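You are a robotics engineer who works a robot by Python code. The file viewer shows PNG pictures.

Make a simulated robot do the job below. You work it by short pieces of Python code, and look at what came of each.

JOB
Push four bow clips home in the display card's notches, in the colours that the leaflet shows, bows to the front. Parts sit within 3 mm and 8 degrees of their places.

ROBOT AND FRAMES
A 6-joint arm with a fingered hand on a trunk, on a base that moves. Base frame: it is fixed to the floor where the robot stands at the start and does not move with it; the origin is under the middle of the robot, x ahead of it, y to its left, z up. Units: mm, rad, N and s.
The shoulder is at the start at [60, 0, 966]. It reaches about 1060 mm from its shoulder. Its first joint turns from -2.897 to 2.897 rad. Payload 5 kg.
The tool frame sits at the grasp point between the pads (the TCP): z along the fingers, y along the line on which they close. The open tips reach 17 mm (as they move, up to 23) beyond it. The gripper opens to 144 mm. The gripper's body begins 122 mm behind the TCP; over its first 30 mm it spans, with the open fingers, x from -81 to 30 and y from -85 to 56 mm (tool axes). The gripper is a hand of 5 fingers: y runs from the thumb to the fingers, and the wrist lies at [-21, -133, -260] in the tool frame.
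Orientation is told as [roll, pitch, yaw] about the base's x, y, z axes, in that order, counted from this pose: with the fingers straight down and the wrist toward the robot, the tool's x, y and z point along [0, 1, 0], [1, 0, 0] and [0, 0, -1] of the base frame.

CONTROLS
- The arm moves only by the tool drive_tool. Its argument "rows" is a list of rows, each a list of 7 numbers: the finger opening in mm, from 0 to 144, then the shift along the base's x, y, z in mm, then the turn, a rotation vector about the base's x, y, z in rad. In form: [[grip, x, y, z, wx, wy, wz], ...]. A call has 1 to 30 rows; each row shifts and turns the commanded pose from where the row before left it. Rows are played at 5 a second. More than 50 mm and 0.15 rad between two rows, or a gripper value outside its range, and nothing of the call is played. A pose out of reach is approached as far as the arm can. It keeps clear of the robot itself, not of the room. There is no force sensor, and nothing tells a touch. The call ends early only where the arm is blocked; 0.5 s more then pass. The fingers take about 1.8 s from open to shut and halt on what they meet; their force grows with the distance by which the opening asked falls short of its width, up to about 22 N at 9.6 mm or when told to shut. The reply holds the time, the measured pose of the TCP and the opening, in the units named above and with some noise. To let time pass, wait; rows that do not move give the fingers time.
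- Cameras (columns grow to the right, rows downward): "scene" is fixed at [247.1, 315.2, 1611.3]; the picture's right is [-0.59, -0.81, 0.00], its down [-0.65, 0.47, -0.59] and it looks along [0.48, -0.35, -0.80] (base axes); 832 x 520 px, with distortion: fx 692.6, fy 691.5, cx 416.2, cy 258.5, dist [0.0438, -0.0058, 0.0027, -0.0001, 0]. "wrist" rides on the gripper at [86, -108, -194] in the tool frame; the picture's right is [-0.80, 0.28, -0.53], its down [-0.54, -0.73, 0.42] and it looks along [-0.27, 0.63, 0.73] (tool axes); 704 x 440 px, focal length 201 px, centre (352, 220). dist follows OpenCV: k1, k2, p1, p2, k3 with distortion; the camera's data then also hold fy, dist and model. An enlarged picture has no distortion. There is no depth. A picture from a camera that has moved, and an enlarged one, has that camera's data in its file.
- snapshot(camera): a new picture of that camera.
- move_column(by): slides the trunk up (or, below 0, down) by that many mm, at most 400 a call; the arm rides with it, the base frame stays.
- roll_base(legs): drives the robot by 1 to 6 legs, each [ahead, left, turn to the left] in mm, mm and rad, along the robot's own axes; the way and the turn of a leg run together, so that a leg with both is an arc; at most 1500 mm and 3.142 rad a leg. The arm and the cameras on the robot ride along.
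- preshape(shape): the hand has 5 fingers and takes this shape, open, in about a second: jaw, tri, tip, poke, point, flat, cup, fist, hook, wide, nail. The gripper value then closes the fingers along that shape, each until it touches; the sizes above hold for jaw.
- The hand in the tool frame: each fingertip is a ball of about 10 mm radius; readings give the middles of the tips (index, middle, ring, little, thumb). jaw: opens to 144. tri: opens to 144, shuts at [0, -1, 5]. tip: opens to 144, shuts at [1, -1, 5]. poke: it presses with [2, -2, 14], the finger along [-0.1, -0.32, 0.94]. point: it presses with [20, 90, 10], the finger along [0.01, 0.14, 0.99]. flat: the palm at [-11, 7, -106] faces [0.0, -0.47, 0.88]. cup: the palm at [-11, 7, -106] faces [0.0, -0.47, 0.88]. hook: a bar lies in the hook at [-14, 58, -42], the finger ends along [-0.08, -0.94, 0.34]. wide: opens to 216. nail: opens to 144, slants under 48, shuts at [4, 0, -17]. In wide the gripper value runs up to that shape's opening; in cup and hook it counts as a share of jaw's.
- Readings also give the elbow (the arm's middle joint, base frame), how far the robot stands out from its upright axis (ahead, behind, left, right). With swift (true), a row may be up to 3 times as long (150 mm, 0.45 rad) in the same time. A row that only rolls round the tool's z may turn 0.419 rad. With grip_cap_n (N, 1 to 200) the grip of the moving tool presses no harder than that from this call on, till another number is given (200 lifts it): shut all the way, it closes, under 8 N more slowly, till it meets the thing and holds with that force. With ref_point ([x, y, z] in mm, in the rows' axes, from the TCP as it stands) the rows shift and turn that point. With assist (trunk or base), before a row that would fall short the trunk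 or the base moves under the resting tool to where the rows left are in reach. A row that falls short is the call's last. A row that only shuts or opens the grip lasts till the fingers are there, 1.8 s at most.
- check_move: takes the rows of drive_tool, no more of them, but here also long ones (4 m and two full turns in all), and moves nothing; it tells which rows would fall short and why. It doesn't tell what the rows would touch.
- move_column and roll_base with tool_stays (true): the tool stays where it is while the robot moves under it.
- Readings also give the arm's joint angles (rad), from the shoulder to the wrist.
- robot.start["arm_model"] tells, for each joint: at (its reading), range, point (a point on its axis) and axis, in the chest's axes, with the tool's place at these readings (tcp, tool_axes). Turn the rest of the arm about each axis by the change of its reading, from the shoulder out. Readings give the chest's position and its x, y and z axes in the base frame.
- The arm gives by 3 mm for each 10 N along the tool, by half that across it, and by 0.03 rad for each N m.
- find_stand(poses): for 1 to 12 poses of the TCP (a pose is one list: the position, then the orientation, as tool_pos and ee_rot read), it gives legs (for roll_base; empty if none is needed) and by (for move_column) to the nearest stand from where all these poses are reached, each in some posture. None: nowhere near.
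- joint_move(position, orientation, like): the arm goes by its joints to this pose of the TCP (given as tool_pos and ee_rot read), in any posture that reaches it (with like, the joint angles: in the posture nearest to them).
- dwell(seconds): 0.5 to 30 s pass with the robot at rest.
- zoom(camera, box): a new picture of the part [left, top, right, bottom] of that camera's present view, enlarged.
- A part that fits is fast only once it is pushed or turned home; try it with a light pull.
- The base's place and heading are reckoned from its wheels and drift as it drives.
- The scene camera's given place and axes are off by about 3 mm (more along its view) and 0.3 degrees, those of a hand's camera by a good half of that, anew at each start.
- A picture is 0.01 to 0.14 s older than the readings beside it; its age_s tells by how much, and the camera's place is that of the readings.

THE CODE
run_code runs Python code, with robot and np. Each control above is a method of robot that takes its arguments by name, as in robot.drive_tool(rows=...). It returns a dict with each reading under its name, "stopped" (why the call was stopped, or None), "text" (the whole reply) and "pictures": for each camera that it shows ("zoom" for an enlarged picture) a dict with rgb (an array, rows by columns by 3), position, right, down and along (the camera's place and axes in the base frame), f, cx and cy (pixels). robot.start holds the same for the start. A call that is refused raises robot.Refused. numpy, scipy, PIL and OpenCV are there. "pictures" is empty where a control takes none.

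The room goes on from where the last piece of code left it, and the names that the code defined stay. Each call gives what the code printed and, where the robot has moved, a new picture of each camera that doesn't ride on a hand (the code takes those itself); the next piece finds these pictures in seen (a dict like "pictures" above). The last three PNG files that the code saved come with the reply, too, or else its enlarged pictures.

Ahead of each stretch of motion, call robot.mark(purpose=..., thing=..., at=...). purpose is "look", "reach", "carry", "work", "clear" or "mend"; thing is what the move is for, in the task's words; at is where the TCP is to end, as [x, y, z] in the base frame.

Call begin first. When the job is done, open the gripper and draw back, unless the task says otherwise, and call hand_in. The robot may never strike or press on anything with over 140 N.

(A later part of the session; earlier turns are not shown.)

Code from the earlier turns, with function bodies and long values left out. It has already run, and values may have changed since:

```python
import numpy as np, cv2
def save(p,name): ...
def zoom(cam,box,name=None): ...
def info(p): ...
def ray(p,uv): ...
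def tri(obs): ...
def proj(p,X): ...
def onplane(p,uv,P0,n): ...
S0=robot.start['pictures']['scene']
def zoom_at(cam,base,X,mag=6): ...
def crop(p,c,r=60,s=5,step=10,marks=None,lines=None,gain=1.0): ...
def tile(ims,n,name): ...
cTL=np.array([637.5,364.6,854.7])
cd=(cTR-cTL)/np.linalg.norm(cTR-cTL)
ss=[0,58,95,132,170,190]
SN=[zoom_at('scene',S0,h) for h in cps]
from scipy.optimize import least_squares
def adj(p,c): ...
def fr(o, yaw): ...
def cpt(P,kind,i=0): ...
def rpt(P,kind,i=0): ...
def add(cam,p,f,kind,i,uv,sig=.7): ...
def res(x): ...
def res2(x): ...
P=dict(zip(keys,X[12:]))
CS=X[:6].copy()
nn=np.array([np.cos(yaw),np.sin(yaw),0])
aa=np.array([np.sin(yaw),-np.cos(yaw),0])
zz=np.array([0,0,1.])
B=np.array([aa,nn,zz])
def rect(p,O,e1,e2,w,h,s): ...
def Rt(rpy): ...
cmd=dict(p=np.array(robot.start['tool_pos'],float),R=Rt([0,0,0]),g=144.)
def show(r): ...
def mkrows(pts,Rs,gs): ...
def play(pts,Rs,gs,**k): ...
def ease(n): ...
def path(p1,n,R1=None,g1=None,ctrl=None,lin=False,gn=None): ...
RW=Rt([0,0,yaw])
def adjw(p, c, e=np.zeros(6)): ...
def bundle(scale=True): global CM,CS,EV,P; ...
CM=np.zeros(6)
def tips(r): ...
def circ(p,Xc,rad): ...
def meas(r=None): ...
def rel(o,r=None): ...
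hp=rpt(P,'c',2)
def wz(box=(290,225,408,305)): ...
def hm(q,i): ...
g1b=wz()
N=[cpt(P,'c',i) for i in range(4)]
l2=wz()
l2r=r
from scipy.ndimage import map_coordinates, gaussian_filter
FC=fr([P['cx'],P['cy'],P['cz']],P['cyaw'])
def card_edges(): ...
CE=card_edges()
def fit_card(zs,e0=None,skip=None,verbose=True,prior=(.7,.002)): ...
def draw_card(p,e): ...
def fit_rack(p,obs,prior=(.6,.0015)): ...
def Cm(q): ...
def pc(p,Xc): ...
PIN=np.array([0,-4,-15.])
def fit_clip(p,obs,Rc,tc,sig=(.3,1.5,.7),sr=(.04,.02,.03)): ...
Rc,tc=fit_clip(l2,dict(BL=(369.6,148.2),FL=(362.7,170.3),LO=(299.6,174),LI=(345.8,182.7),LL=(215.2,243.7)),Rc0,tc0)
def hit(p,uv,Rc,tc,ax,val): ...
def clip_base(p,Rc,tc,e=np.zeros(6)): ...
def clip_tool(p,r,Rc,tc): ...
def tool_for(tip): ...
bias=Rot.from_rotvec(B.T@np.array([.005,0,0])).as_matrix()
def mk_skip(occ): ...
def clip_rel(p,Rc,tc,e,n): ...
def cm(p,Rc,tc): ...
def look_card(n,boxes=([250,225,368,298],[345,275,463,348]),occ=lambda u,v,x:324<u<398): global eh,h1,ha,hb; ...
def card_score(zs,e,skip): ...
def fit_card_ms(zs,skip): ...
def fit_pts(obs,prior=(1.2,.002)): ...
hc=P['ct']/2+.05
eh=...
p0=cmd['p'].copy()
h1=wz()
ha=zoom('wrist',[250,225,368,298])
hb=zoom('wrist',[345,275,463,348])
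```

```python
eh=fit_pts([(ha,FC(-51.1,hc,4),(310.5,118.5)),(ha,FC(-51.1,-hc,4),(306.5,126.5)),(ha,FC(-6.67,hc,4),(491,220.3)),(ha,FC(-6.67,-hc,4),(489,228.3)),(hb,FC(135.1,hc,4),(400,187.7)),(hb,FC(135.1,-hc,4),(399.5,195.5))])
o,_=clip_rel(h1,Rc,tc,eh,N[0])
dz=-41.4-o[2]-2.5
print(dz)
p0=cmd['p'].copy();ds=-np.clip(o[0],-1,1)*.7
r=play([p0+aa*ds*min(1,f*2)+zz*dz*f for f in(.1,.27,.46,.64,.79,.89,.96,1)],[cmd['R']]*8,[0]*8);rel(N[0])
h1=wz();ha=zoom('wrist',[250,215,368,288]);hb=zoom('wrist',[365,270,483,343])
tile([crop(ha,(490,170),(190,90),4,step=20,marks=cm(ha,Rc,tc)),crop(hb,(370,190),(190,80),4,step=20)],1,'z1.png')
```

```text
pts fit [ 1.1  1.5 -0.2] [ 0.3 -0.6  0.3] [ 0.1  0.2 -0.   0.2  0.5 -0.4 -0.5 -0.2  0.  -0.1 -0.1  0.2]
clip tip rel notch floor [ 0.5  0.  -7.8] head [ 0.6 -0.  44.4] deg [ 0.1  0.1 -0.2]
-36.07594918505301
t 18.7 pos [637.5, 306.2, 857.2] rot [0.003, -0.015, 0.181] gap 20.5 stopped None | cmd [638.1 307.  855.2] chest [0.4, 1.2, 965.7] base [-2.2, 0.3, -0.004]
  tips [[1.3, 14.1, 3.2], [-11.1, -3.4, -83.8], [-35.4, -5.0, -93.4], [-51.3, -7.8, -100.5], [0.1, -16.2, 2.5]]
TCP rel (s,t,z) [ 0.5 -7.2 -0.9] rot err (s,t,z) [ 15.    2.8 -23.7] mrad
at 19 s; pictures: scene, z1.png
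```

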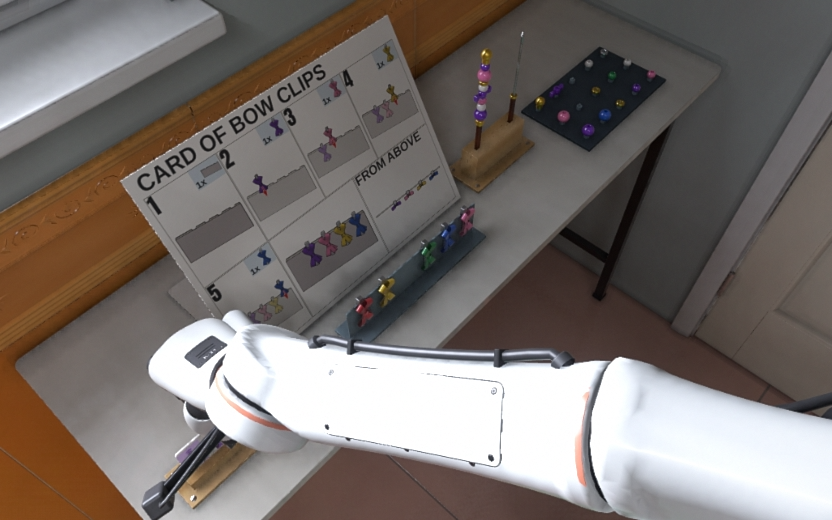

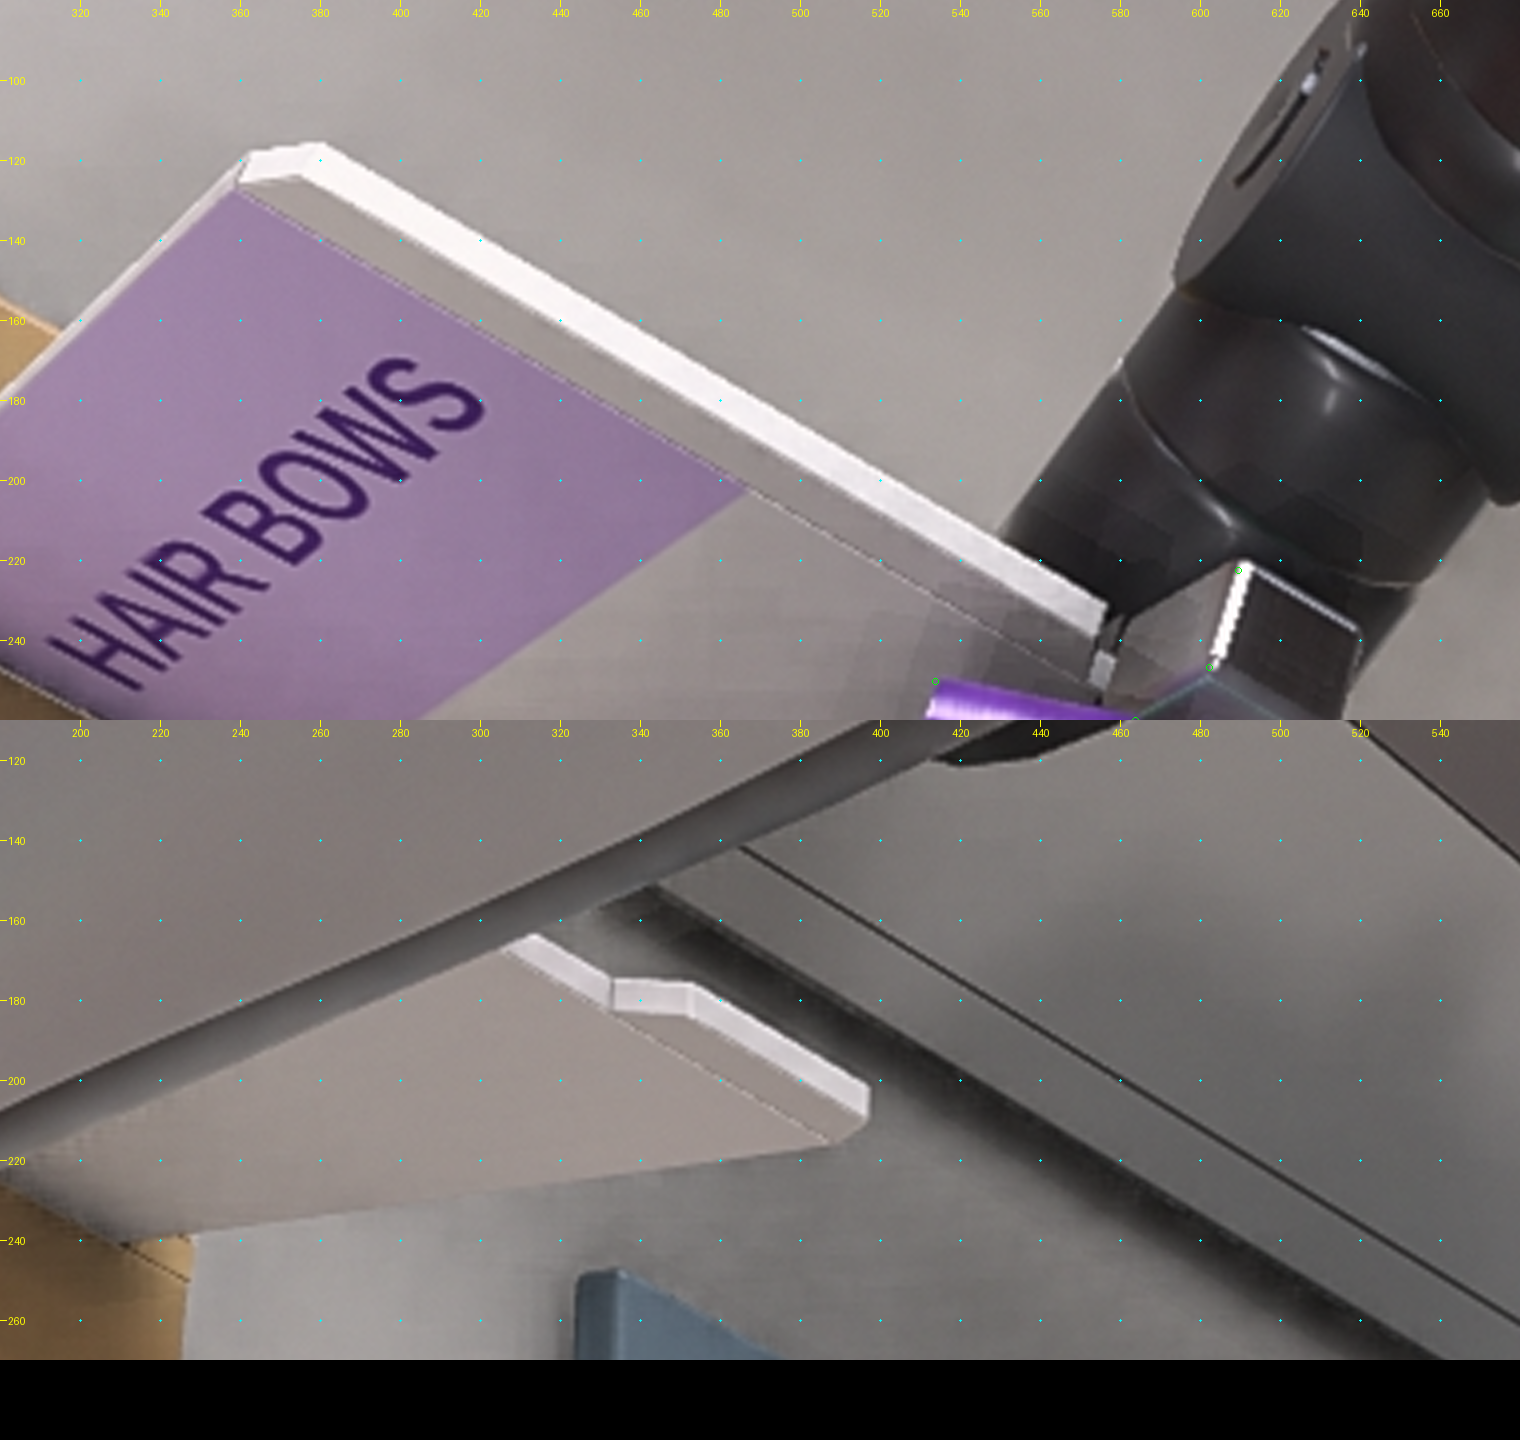

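```python
eh=fit_pts([(ha,FC(-51.1,hc,4),(380,115.5)),(ha,FC(-51.1,-hc,4),(375.3,123.7)),(ha,FC(-6.67,hc,4),(576.7,231)),(ha,FC(-6.67,-hc,4),(574.5,239.3)),(hb,FC(135.1,hc,4),(397.3,201.3)),(hb,FC(135.1,-hc,4),(397,209.5)),(hb,FC(120.67,hc,4),(353.3,175.8)),(hb,FC(120.67,-hc,4),(353.3,184))],prior=(1.2,.003))
o,_=clip_rel(h1,Rc,tc,eh,N[0])
q=adjw(ha,CM,eh)
print('head FL',B@(onplane(q,(603.3,246),N[0]-nn*2.75,nn)-N[0]),'BL',B@(onplane(q,(611,221.7),N[0]+nn*2.75,nn)-N[0]))
hz=zoom('wrist',[330,242,366,266]);q=adjw(hz,CM,eh)
tile([crop(hz,(352,220),(352,220),2,step=0,lines=draw_card(hz,eh),gain=1.6),crop(h1,(300,200),(115,75),6,step=20,marks=cm(h1,Rc,tc),gain=1.2)],1,'z1.png')
```

```text
pts fit [ 0.9 -0.3 -1. ] [ 0.3 -0.  -0.8] [-0.1 -0.4  0.4 -0.   0.2  0.1 -0.5  0.6  0.3  0.   0.6  0.6 -0.3 -0.8
 -0.6 -0.1]
clip tip rel notch floor [  0.2   0.5 -42.9] head [0.3 0.2 9.3] deg [ 0.4  0.1 -0.2]
head FL [-3.3 -2.8 10.3] BL [-3.3  2.8 10.3]
at 19 s; pictures: z1.png
```

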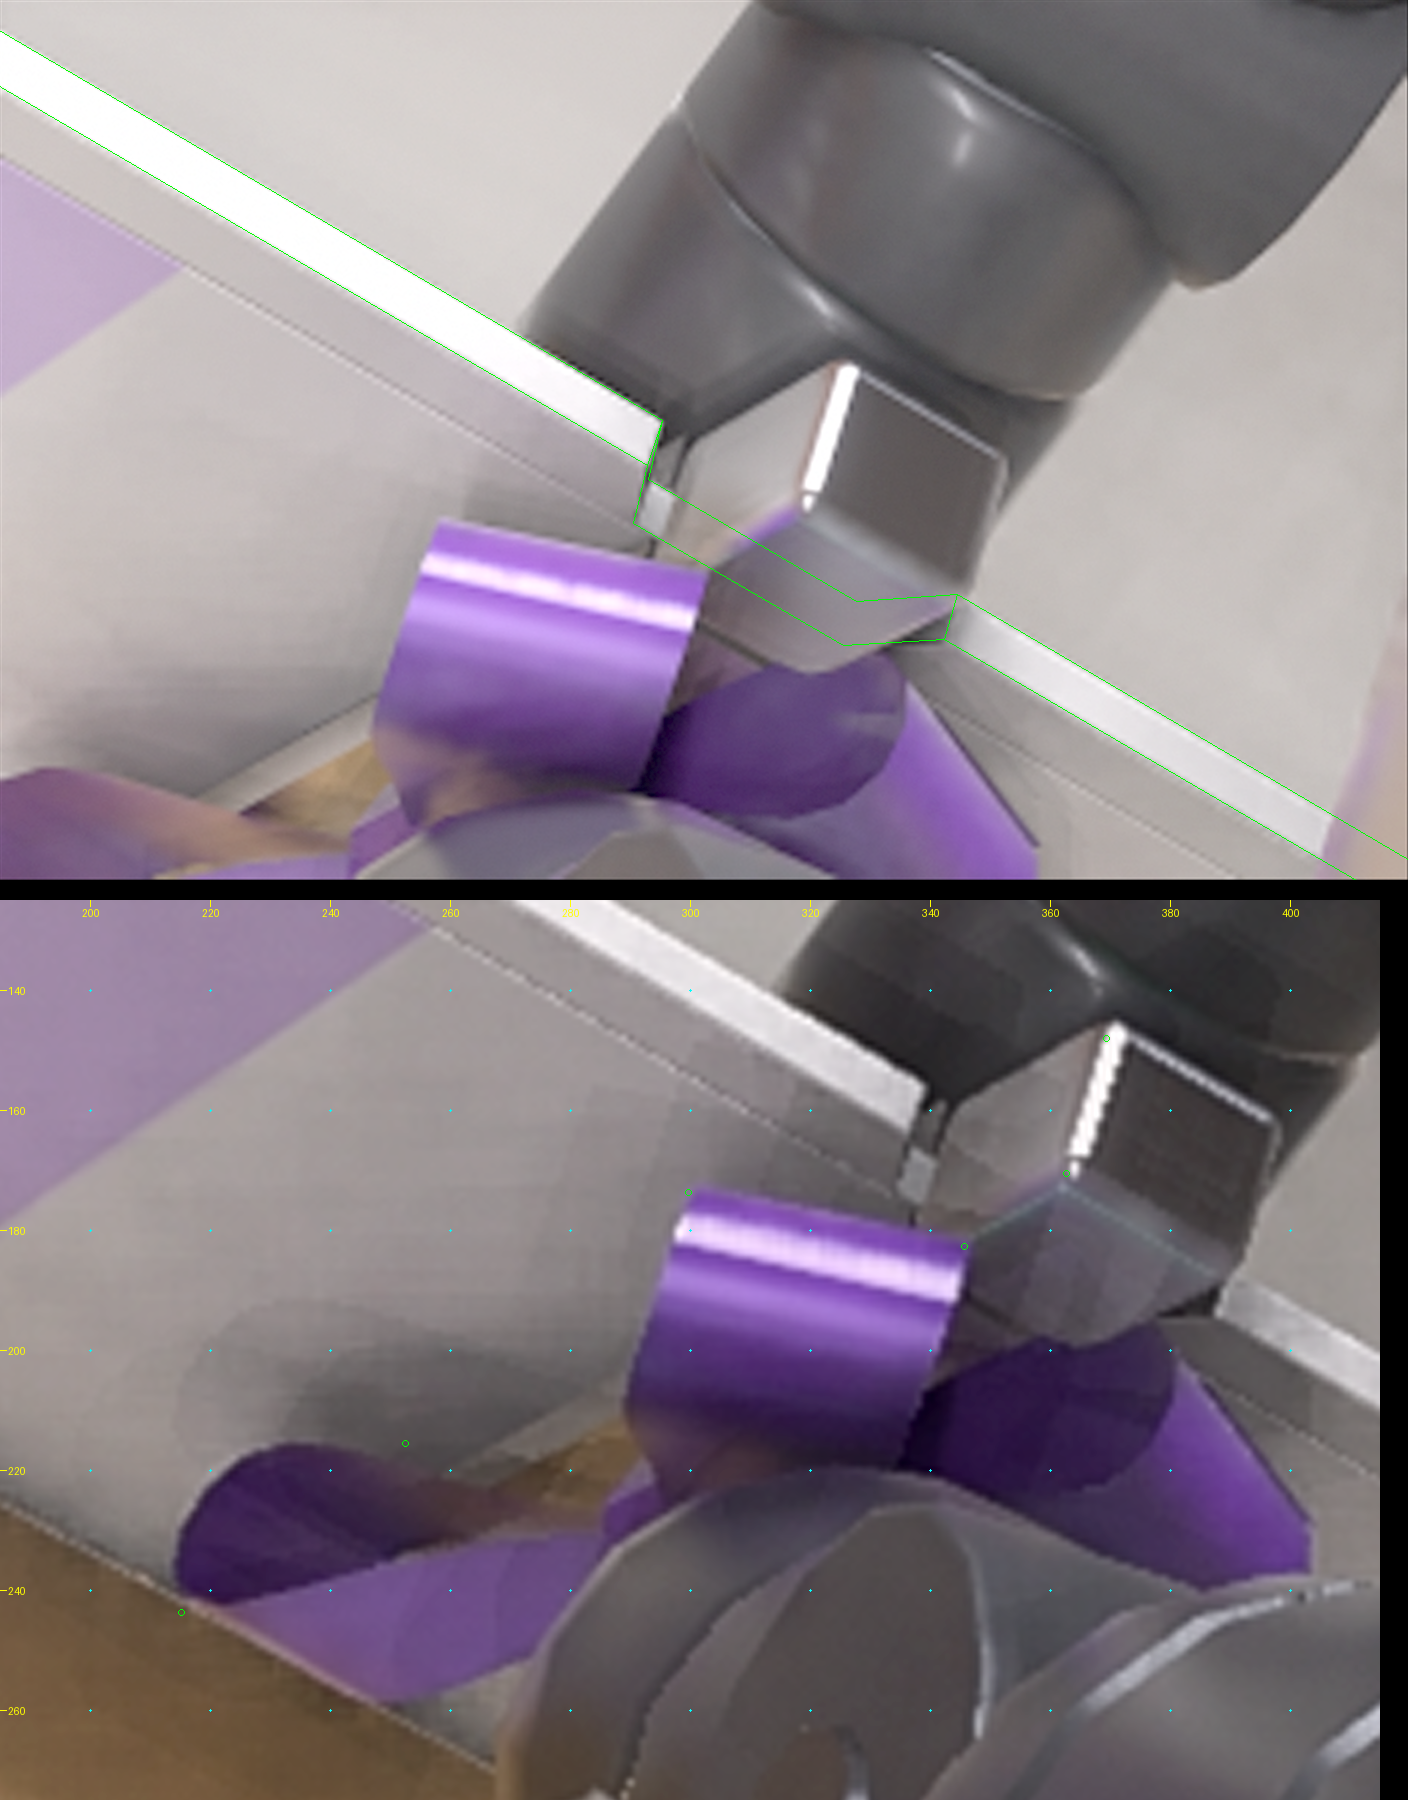

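```python
p0=cmd['p'].copy()
r=play([p0-zz*1.5,p0-zz*3,p0-zz*3],[cmd['R']]*3,[0]*3);rel(N[0])
a1=wz()
r=play([p0,p0+zz*2.5,p0+zz*4.5],[cmd['R']]*3,[0]*3);rel(N[0])
a2=wz()
tile([crop(a,(310,190),(115,65),6,step=20,marks=cm(h1,Rc,tc),gain=1.2) for a in(a1,a2)],1,'z1.png')
```

```text
t 19.4 pos [637.7, 306.3, 856.9] rot [0.005, -0.017, 0.181] gap 20.5 stopped None | cmd [638.1 307.  852.2] chest [0.2, 1.1, 965.7] base [-2.2, 0.3, -0.004]
  tips [[1.6, 14.7, 3.9], [-11.1, -3.4, -83.8], [-35.4, -5.0, -93.4], [-51.3, -7.8, -100.5], [-0.7, -15.1, 2.9]]
TCP rel (s,t,z) [ 0.5 -6.9 -1.2] rot err (s,t,z) [ 17.1   4.8 -23.7] mrad
t 20.5 pos [636.9, 307.0, 858.1] rot [0.002, -0.009, 0.18] gap 16.0 stopped None | cmd [638.1 307.  859.7] chest [0.8, 1.3, 965.5] base [-2.2, 0.3, -0.004]
  tips [[1.6, 14.7, 3.9], [-11.1, -3.4, -83.8], [-35.4, -5.0, -93.4], [-51.3, -7.8, -100.5], [1.0, -14.7, 3.0]]
TCP rel (s,t,z) [-0.4 -7.6  0. ] rot err (s,t,z) [  9.    1.9 -24.7] mrad
at 20 s; pictures: scene, z1.png
```

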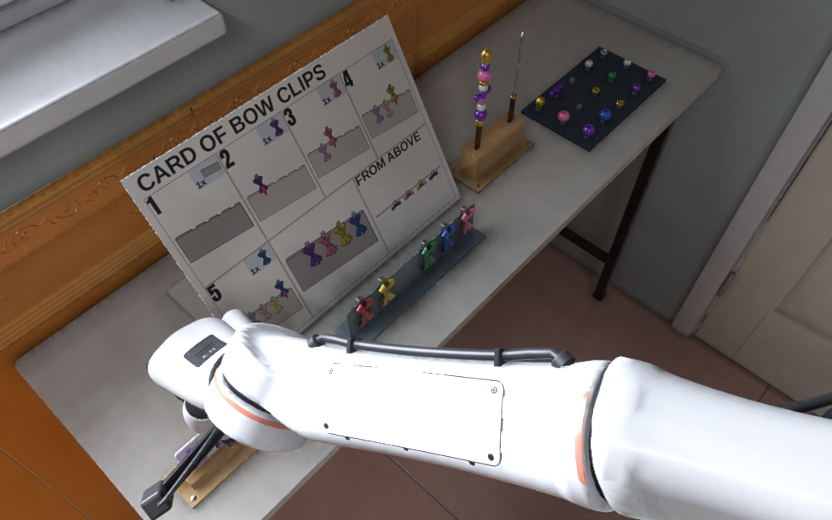

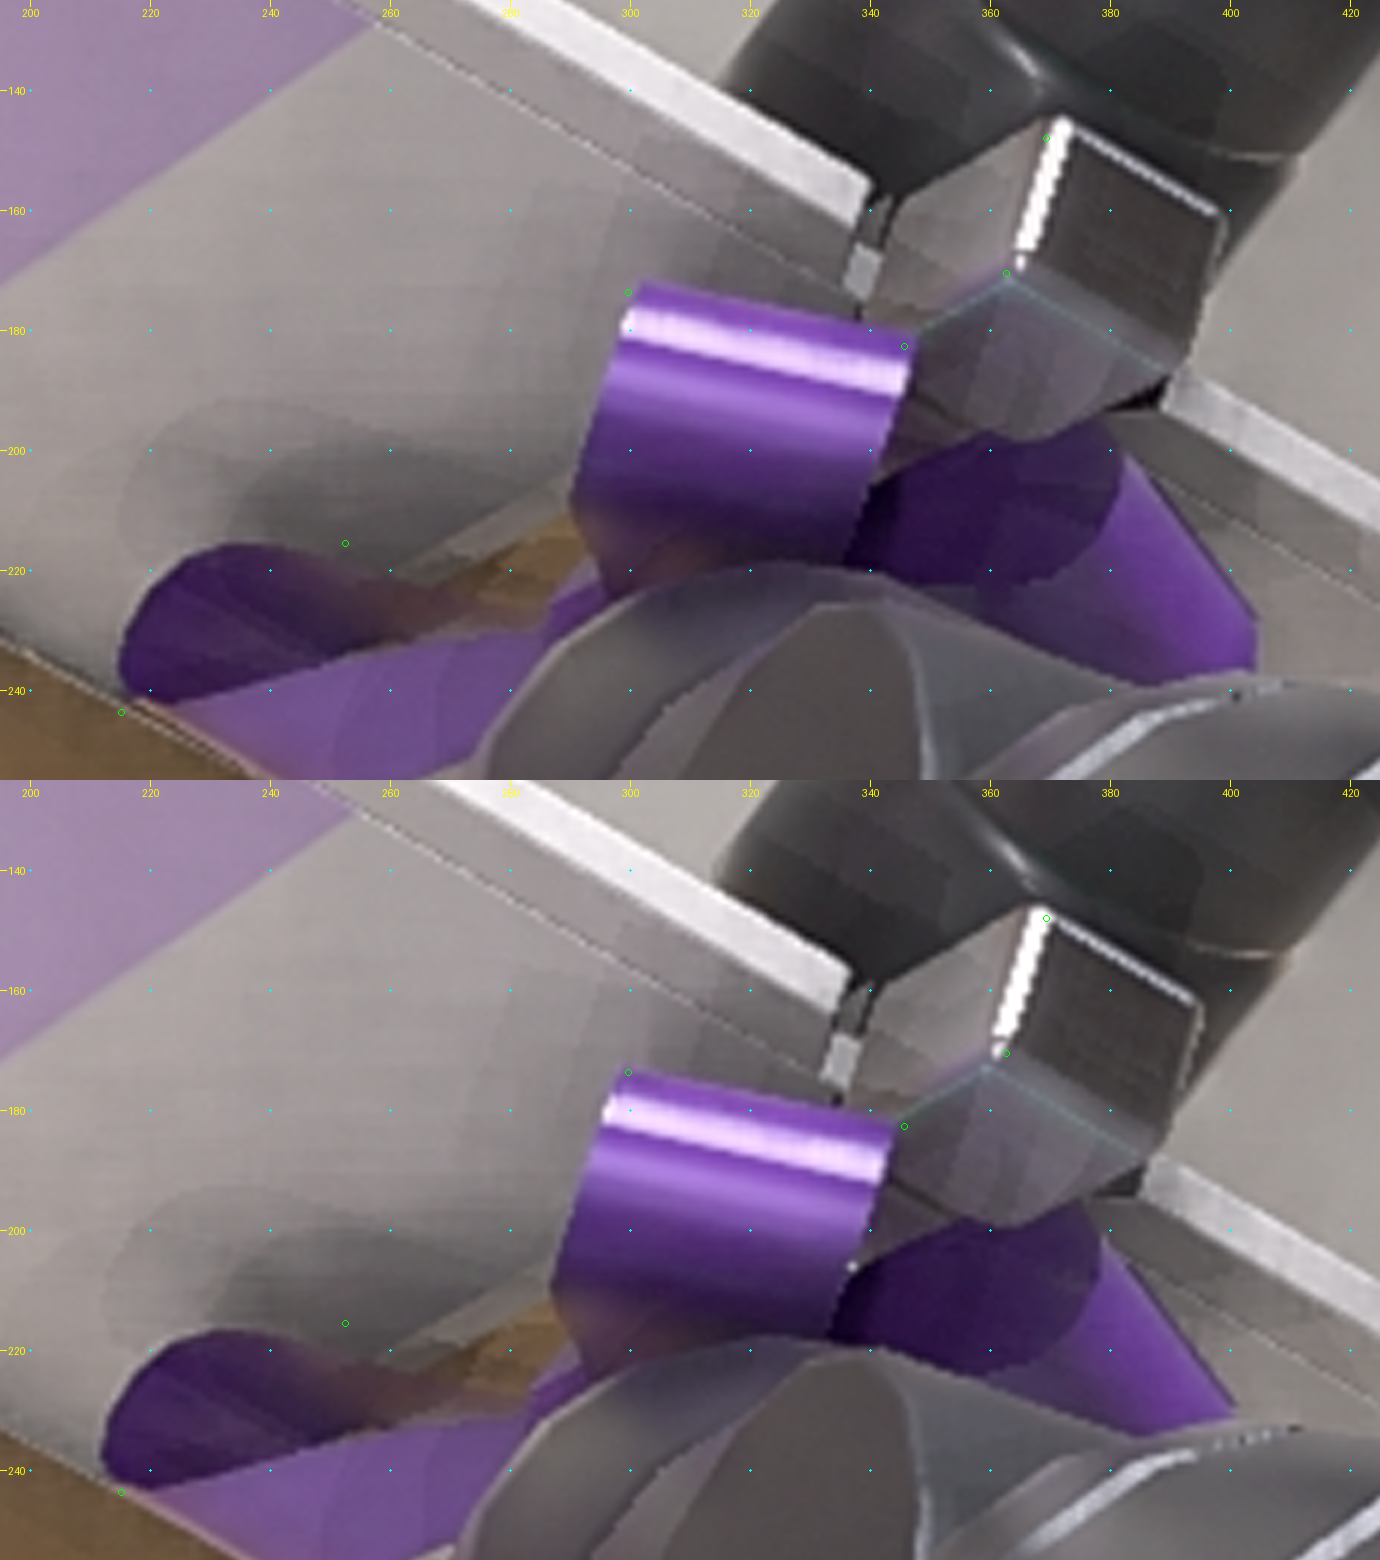

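```python
qs=adj(S0,CS);hpk=rpt(P,'c',5)
for n,uv,z in[('block near corner',(451,172),782),('block front',(477,191),782),('block far',(534,147),782),('stick foot',(477,148),825),('needle foot',(511,121),825)]:
    x=onplane(qs,uv,[0,0,z],zz);print(n,x,B@(x-hpk))
f=onplane(qs,(477,148),[0,0,825],zz);print('stick top',B@(onplane(qs,(487,50),f,aa)-hpk))
for n,a in[('stick foot',(477,148)),('stick top',(487,50))]:
    print(n,[np.round(B@(onplane(qs,a,[0,0,z],zz)-hpk)) for z in ((800,840) if 'foot' in n else (940,980,1020))])
```

```text
block near corner [ 852.9 -197.5  782. ] [ 95.5 102.  -73.2]
block front [ 795.5 -205.8  782. ] [ 91.9  44.1 -73.2]
block far [ 817.  -346.1  782. ] [233.6  36.6 -73.2]
stick foot [ 839.  -236.8  825. ] [131.1  80.3 -30.2]
needle foot [ 855.2 -321.6  825. ] [217.4  79.  -30.2]
stick top [131.1  80.2 156.6]
stick foot [array([152.,  95., -55.]), array([119.,  71., -15.])]
stick top [array([210., 136.,  85.]), array([166., 105., 125.]), array([122.,  74., 165.])]
at 20 s; pictures: none, as the robot has not moved
```

```python
GO=aa*.7-nn*4.2-zz*11.6
RG=bias@RW
def go_next(i,name,n):
    global hp
    hp=rpt(P,'c',i);g=hp+GO
    robot.mark(purpose='clear',thing=name[0],at=[float(v) for v in cmd['p']+zz*30])
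    p0=cmd['p'].copy()
    play([p0],[cmd['R']],[32])
    robot.mark(purpose='reach',thing=name[1],at=[float(v) for v in g])
    pl=path(g,n,RG,32,ctrl=[p0+zz*75,p0+zz*55+(g-p0)*.3,g+zz*75-(g-p0)*.15,g+zz*95])
    A=np.array(pl[0]);print(np.round((A-N[0])@B.T).tolist(),np.linalg.norm(np.diff(A,axis=0),axis=1).max())
    r=play(*pl);rel(hp);return r
g=rpt(P,'c',5)+GO;p0=cmd['p']
pl=path(g,22,RG,32,ctrl=[p0+zz*75,p0+zz*55+(g-p0)*.3,g+zz*75-(g-p0)*.15,g+zz*95])
A=np.array(pl[0]);mx=np.linalg.norm(np.diff(A,axis=0),axis=1).max();print(mx);ck=robot.check_move(rows=mkrows(*pl))['text'];print(ck)
if mx<50 and 'every row is in reach' in ck:
    r=go_next(5,('purple bow clip','pink bow clip'),22)
    pre=wz();save(pre,'z2.png')
    q=adjw(pre,CM);tile([crop(pre,(280,130),(130,100),5,step=10,marks=hm(q,5)+hm(q,4),gain=1.3)],1,'z1.png')
    zoom('scene',[155,335,350,515],'z3.png')
```

```text
48.381796050954925
every row is in reach
fingertips at the last pose, as now bent (base frame): [[743.0, -122.0, 839.0], [728.0, -139.0, 927.0], [730.0, -162.0, 936.0], [731.0, -179.0, 943.0], [714.0, -129.0, 840.0]]
t 22.0 pos [636.7, 307.0, 858.1] rot [0.002, -0.009, 0.178] gap 30.2 stopped None | cmd [638.1 307.  859.7] chest [0.8, 1.2, 965.6] base [-2.2, 0.3, -0.004]
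  tips [[0.9, 25.8, 6.2], [-13.1, -6.1, -68.8], [-34.9, -10.6, -81.8], [-51.4, -12.1, -89.3], [0.2, -27.5, 5.0]]
[[-0.0, -6.0, 4.0], [1.0, -6.0, 10.0], [3.0, -6.0, 18.0], [10.0, -6.0, 28.0], [22.0, -6.0, 36.0], [41.0, -6.0, 44.0], [69.0, -6.0, 50.0], [105.0, -6.0, 54.0], [147.0, -6.0, 57.0], [194.0, -6.0, 59.0], [242.0, -5.0, 60.0], [289.0, -5.0, 60.0], [331.0, -5.0, 58.0], [367.0, -5.0, 55.0], [396.0, -5.0, 49.0], [416.0, -5.0, 41.0], [429.0, -5.0, 31.0], [437.0, -5.0, 19.0], [441.0, -5.0, 7.0], [442.0, -5.0, -4.0], [443.0, -5.0, -12.0], [443.0, -5.0, -15.0]] 48.381796050954925
t 27.5 pos [729.4, -126.7, 844.8] rot [0.001, -0.004, 0.204] gap 30.3 stopped None | cmd [ 729.7 -126.3  843.6] chest [1.4, -0.9, 965.6] base [-2.2, 0.3, -0.004]
  tips [[0.9, 25.8, 6.2], [-11.7, -6.2, -67.3], [-34.9, -10.2, -79.4], [-51.3, -12.2, -88.5], [0.2, -27.5, 5.0]]
TCP rel (s,t,z) [  1.   -4.6 -10.4] rot err (s,t,z) [ 4.   1.  -0.7] mrad
at 27 s; pictures: scene, z2.png, z1.png, z3.png
```

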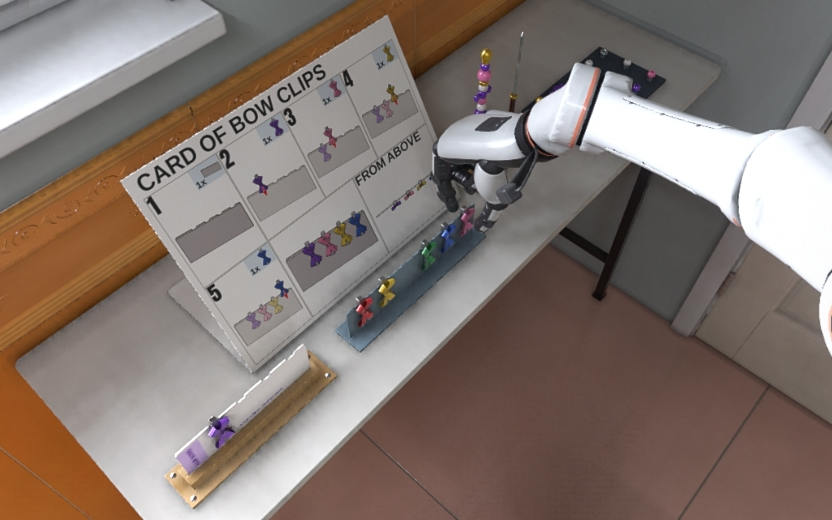

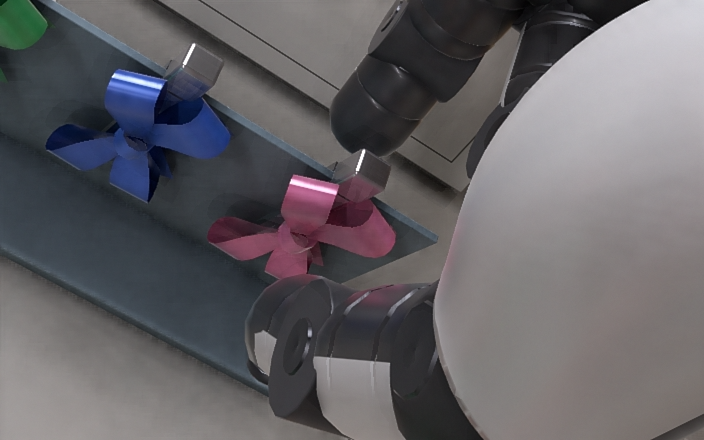

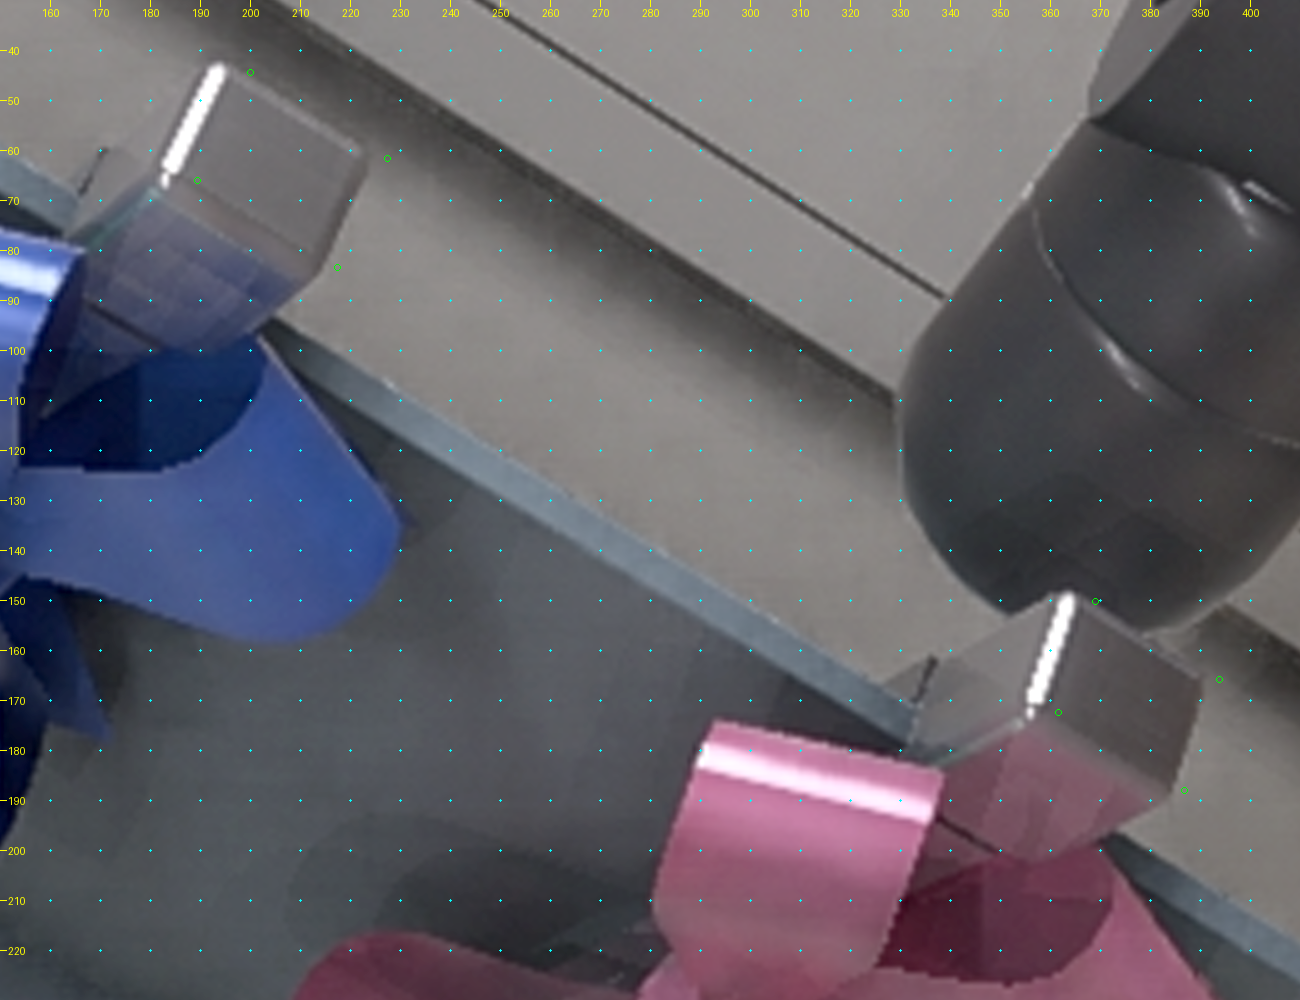

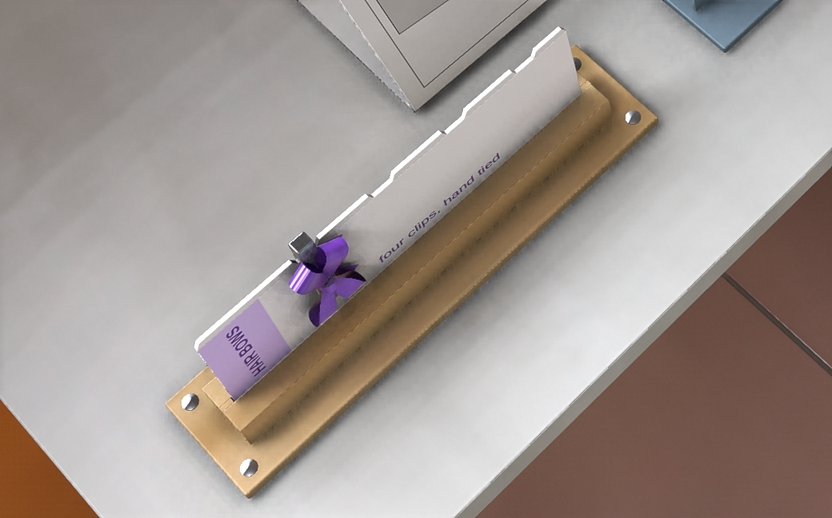

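```python
Rc_pur,tc_pur=Rc.copy(),tc.copy()
def on_rack(p,i,obs):
    e=fit_rack(p,obs,prior=(1.0,.0015));q=adjw(p,CM,e);h=rpt(P,'c',i)
    R=Cm(q).T@B.T;t=Cm(q).T@(h-q['position'])
    print('pinch point of this clip vs purple grip',np.round(R.T@((t+R@PIN)-(tc_pur+Rc_pur@PIN)),2));return R,t
Rp,tp=on_rack(pre,5,[('BL',5,(363.3,150)),('FL',5,(356,172.5)),('BL',4,(193.3,44)),('FL',4,(182.8,66.3))])
SN2=[zoom_at('scene',S0,cTL+cd*s) for s in ss]
tile([crop(p,proj(p,cTL+cd*s)[0],48,4) for L in(SN,SN2) for p,s in[(L[0],0),(L[1],58),(L[3],132),(L[5],190)]],4,'z1.png')
```

```text
rack fit [1.2 0.6 0.2] [ 0.   0.3 -0.6] [ 0.1  0.2 -0.2 -0.   0.2  0.2 -0.1 -0.3]
pinch point of this clip vs purple grip [-1.2 -1.  -0.2]
at 27 s; pictures: z1.png
```

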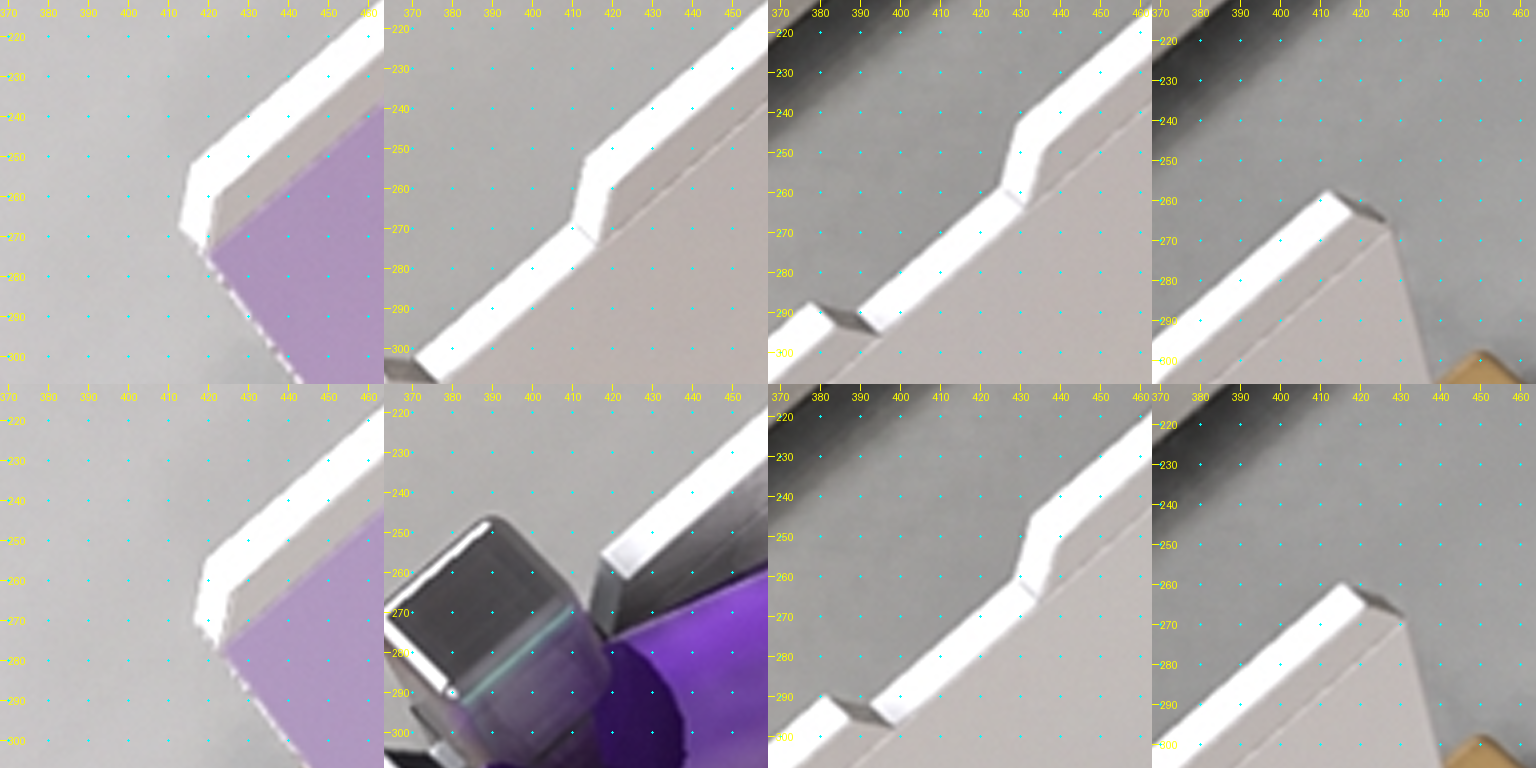

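```python
print(B@(onplane(adj(SN2[3],CS),(435,267),cpt(P,'rf',2),zz)-onplane(adj(SN[3],CS),(431.5,264.3),cpt(P,'rf',2),zz)))
def grasp(dv):
    global g1b
    p1=cmd['p']+B.T@np.array(dv,float);R=cmd['R']
    r=play([p1,p1],[R,R],[24,0],grip_cap_n=16);rel(hp)
    g1b=wz();return r
def lift(name,k):
    global l2,l2r
    robot.mark(purpose='carry',thing=name,at=[float(v) for v in N[k]-nn*7.5])
    r=play(*path(cmd['p']+zz*64,9));rel(hp);l2=wz();l2r=r
def clipcrops(ims,name='z1.png'):
    tile([crop(im,c,(25,25),7,step=10,gain=1.3) for im in ims for c in[(364,161),(300,182),(338,188),(228,238),(262,212)]],5,name)
r=grasp([-.3,-.9,-.2])
ok=r['stopped'] is None and 12<r['finger_gap']<26
if ok:
    lift('pink bow clip',1)
    tile([crop(im,(290,150),(125,125),3,step=20,gain=1.4) for im in(g1b,l2)],2,'z2.png')
    clipcrops([pre,g1b,l2])
```

```text
[ 0.1 -1.   0. ]
t 29.4 pos [728.4, -126.4, 844.2] rot [0.001, -0.006, 0.204] gap 11.8 stopped None | cmd [ 728.8 -126.2  843.4] chest [1.4, -0.9, 965.6] base [-2.2, 0.3, -0.004]
  tips [[1.2, 14.3, 4.7], [-12.2, -5.3, -75.1], [-34.5, -10.0, -85.6], [-50.6, -10.0, -93.9], [0.4, -16.2, 3.5]]
TCP rel (s,t,z) [  0.5  -5.5 -11. ] rot err (s,t,z) [ 6.   1.  -0.7] mrad
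at 29 s; pictures: scene, 123_zoom.png
```

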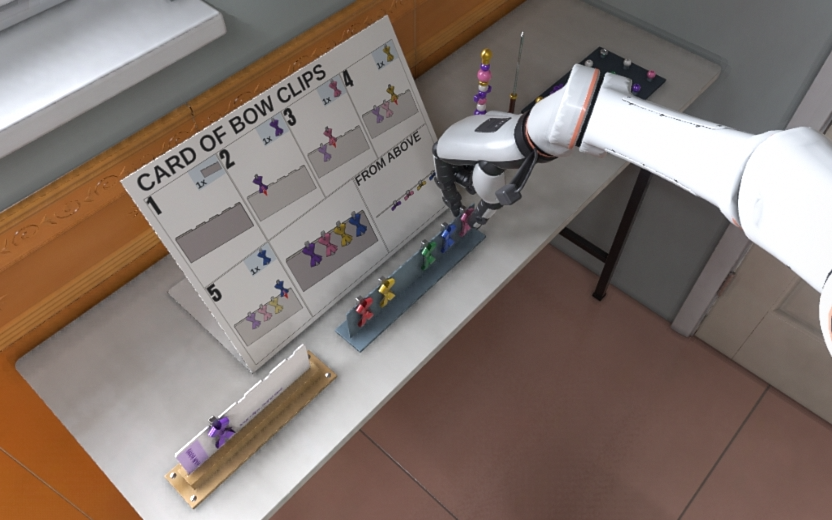

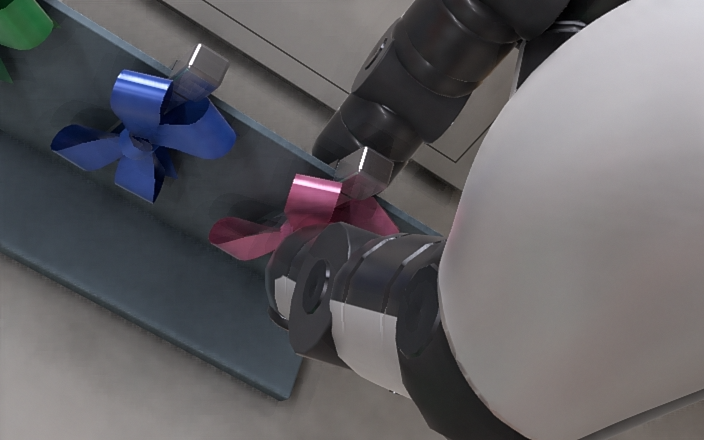

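```python
lift('pink bow clip',1)
tile([crop(im,(290,150),(125,125),3,step=20,gain=1.4) for im in(g1b,l2)],2,'z2.png')
clipcrops([pre,g1b,l2])
```

```text
t 31.5 pos [727.2, -126.3, 907.8] rot [0.001, -0.006, 0.204] gap 9.7 stopped None | cmd [ 728.8 -126.2  907.4] chest [1.3, -0.8, 965.6] base [-2.2, 0.3, -0.004]
  tips [[0.7, 14.1, 6.5], [-11.8, -4.2, -82.9], [-35.2, -6.6, -92.7], [-51.9, -6.8, -100.9], [0.4, -16.2, 3.5]]
TCP rel (s,t,z) [ 0.2 -6.7 52.6] rot err (s,t,z) [ 6.   1.  -0.7] mrad
at 32 s; pictures: scene, z2.png, z1.png
```

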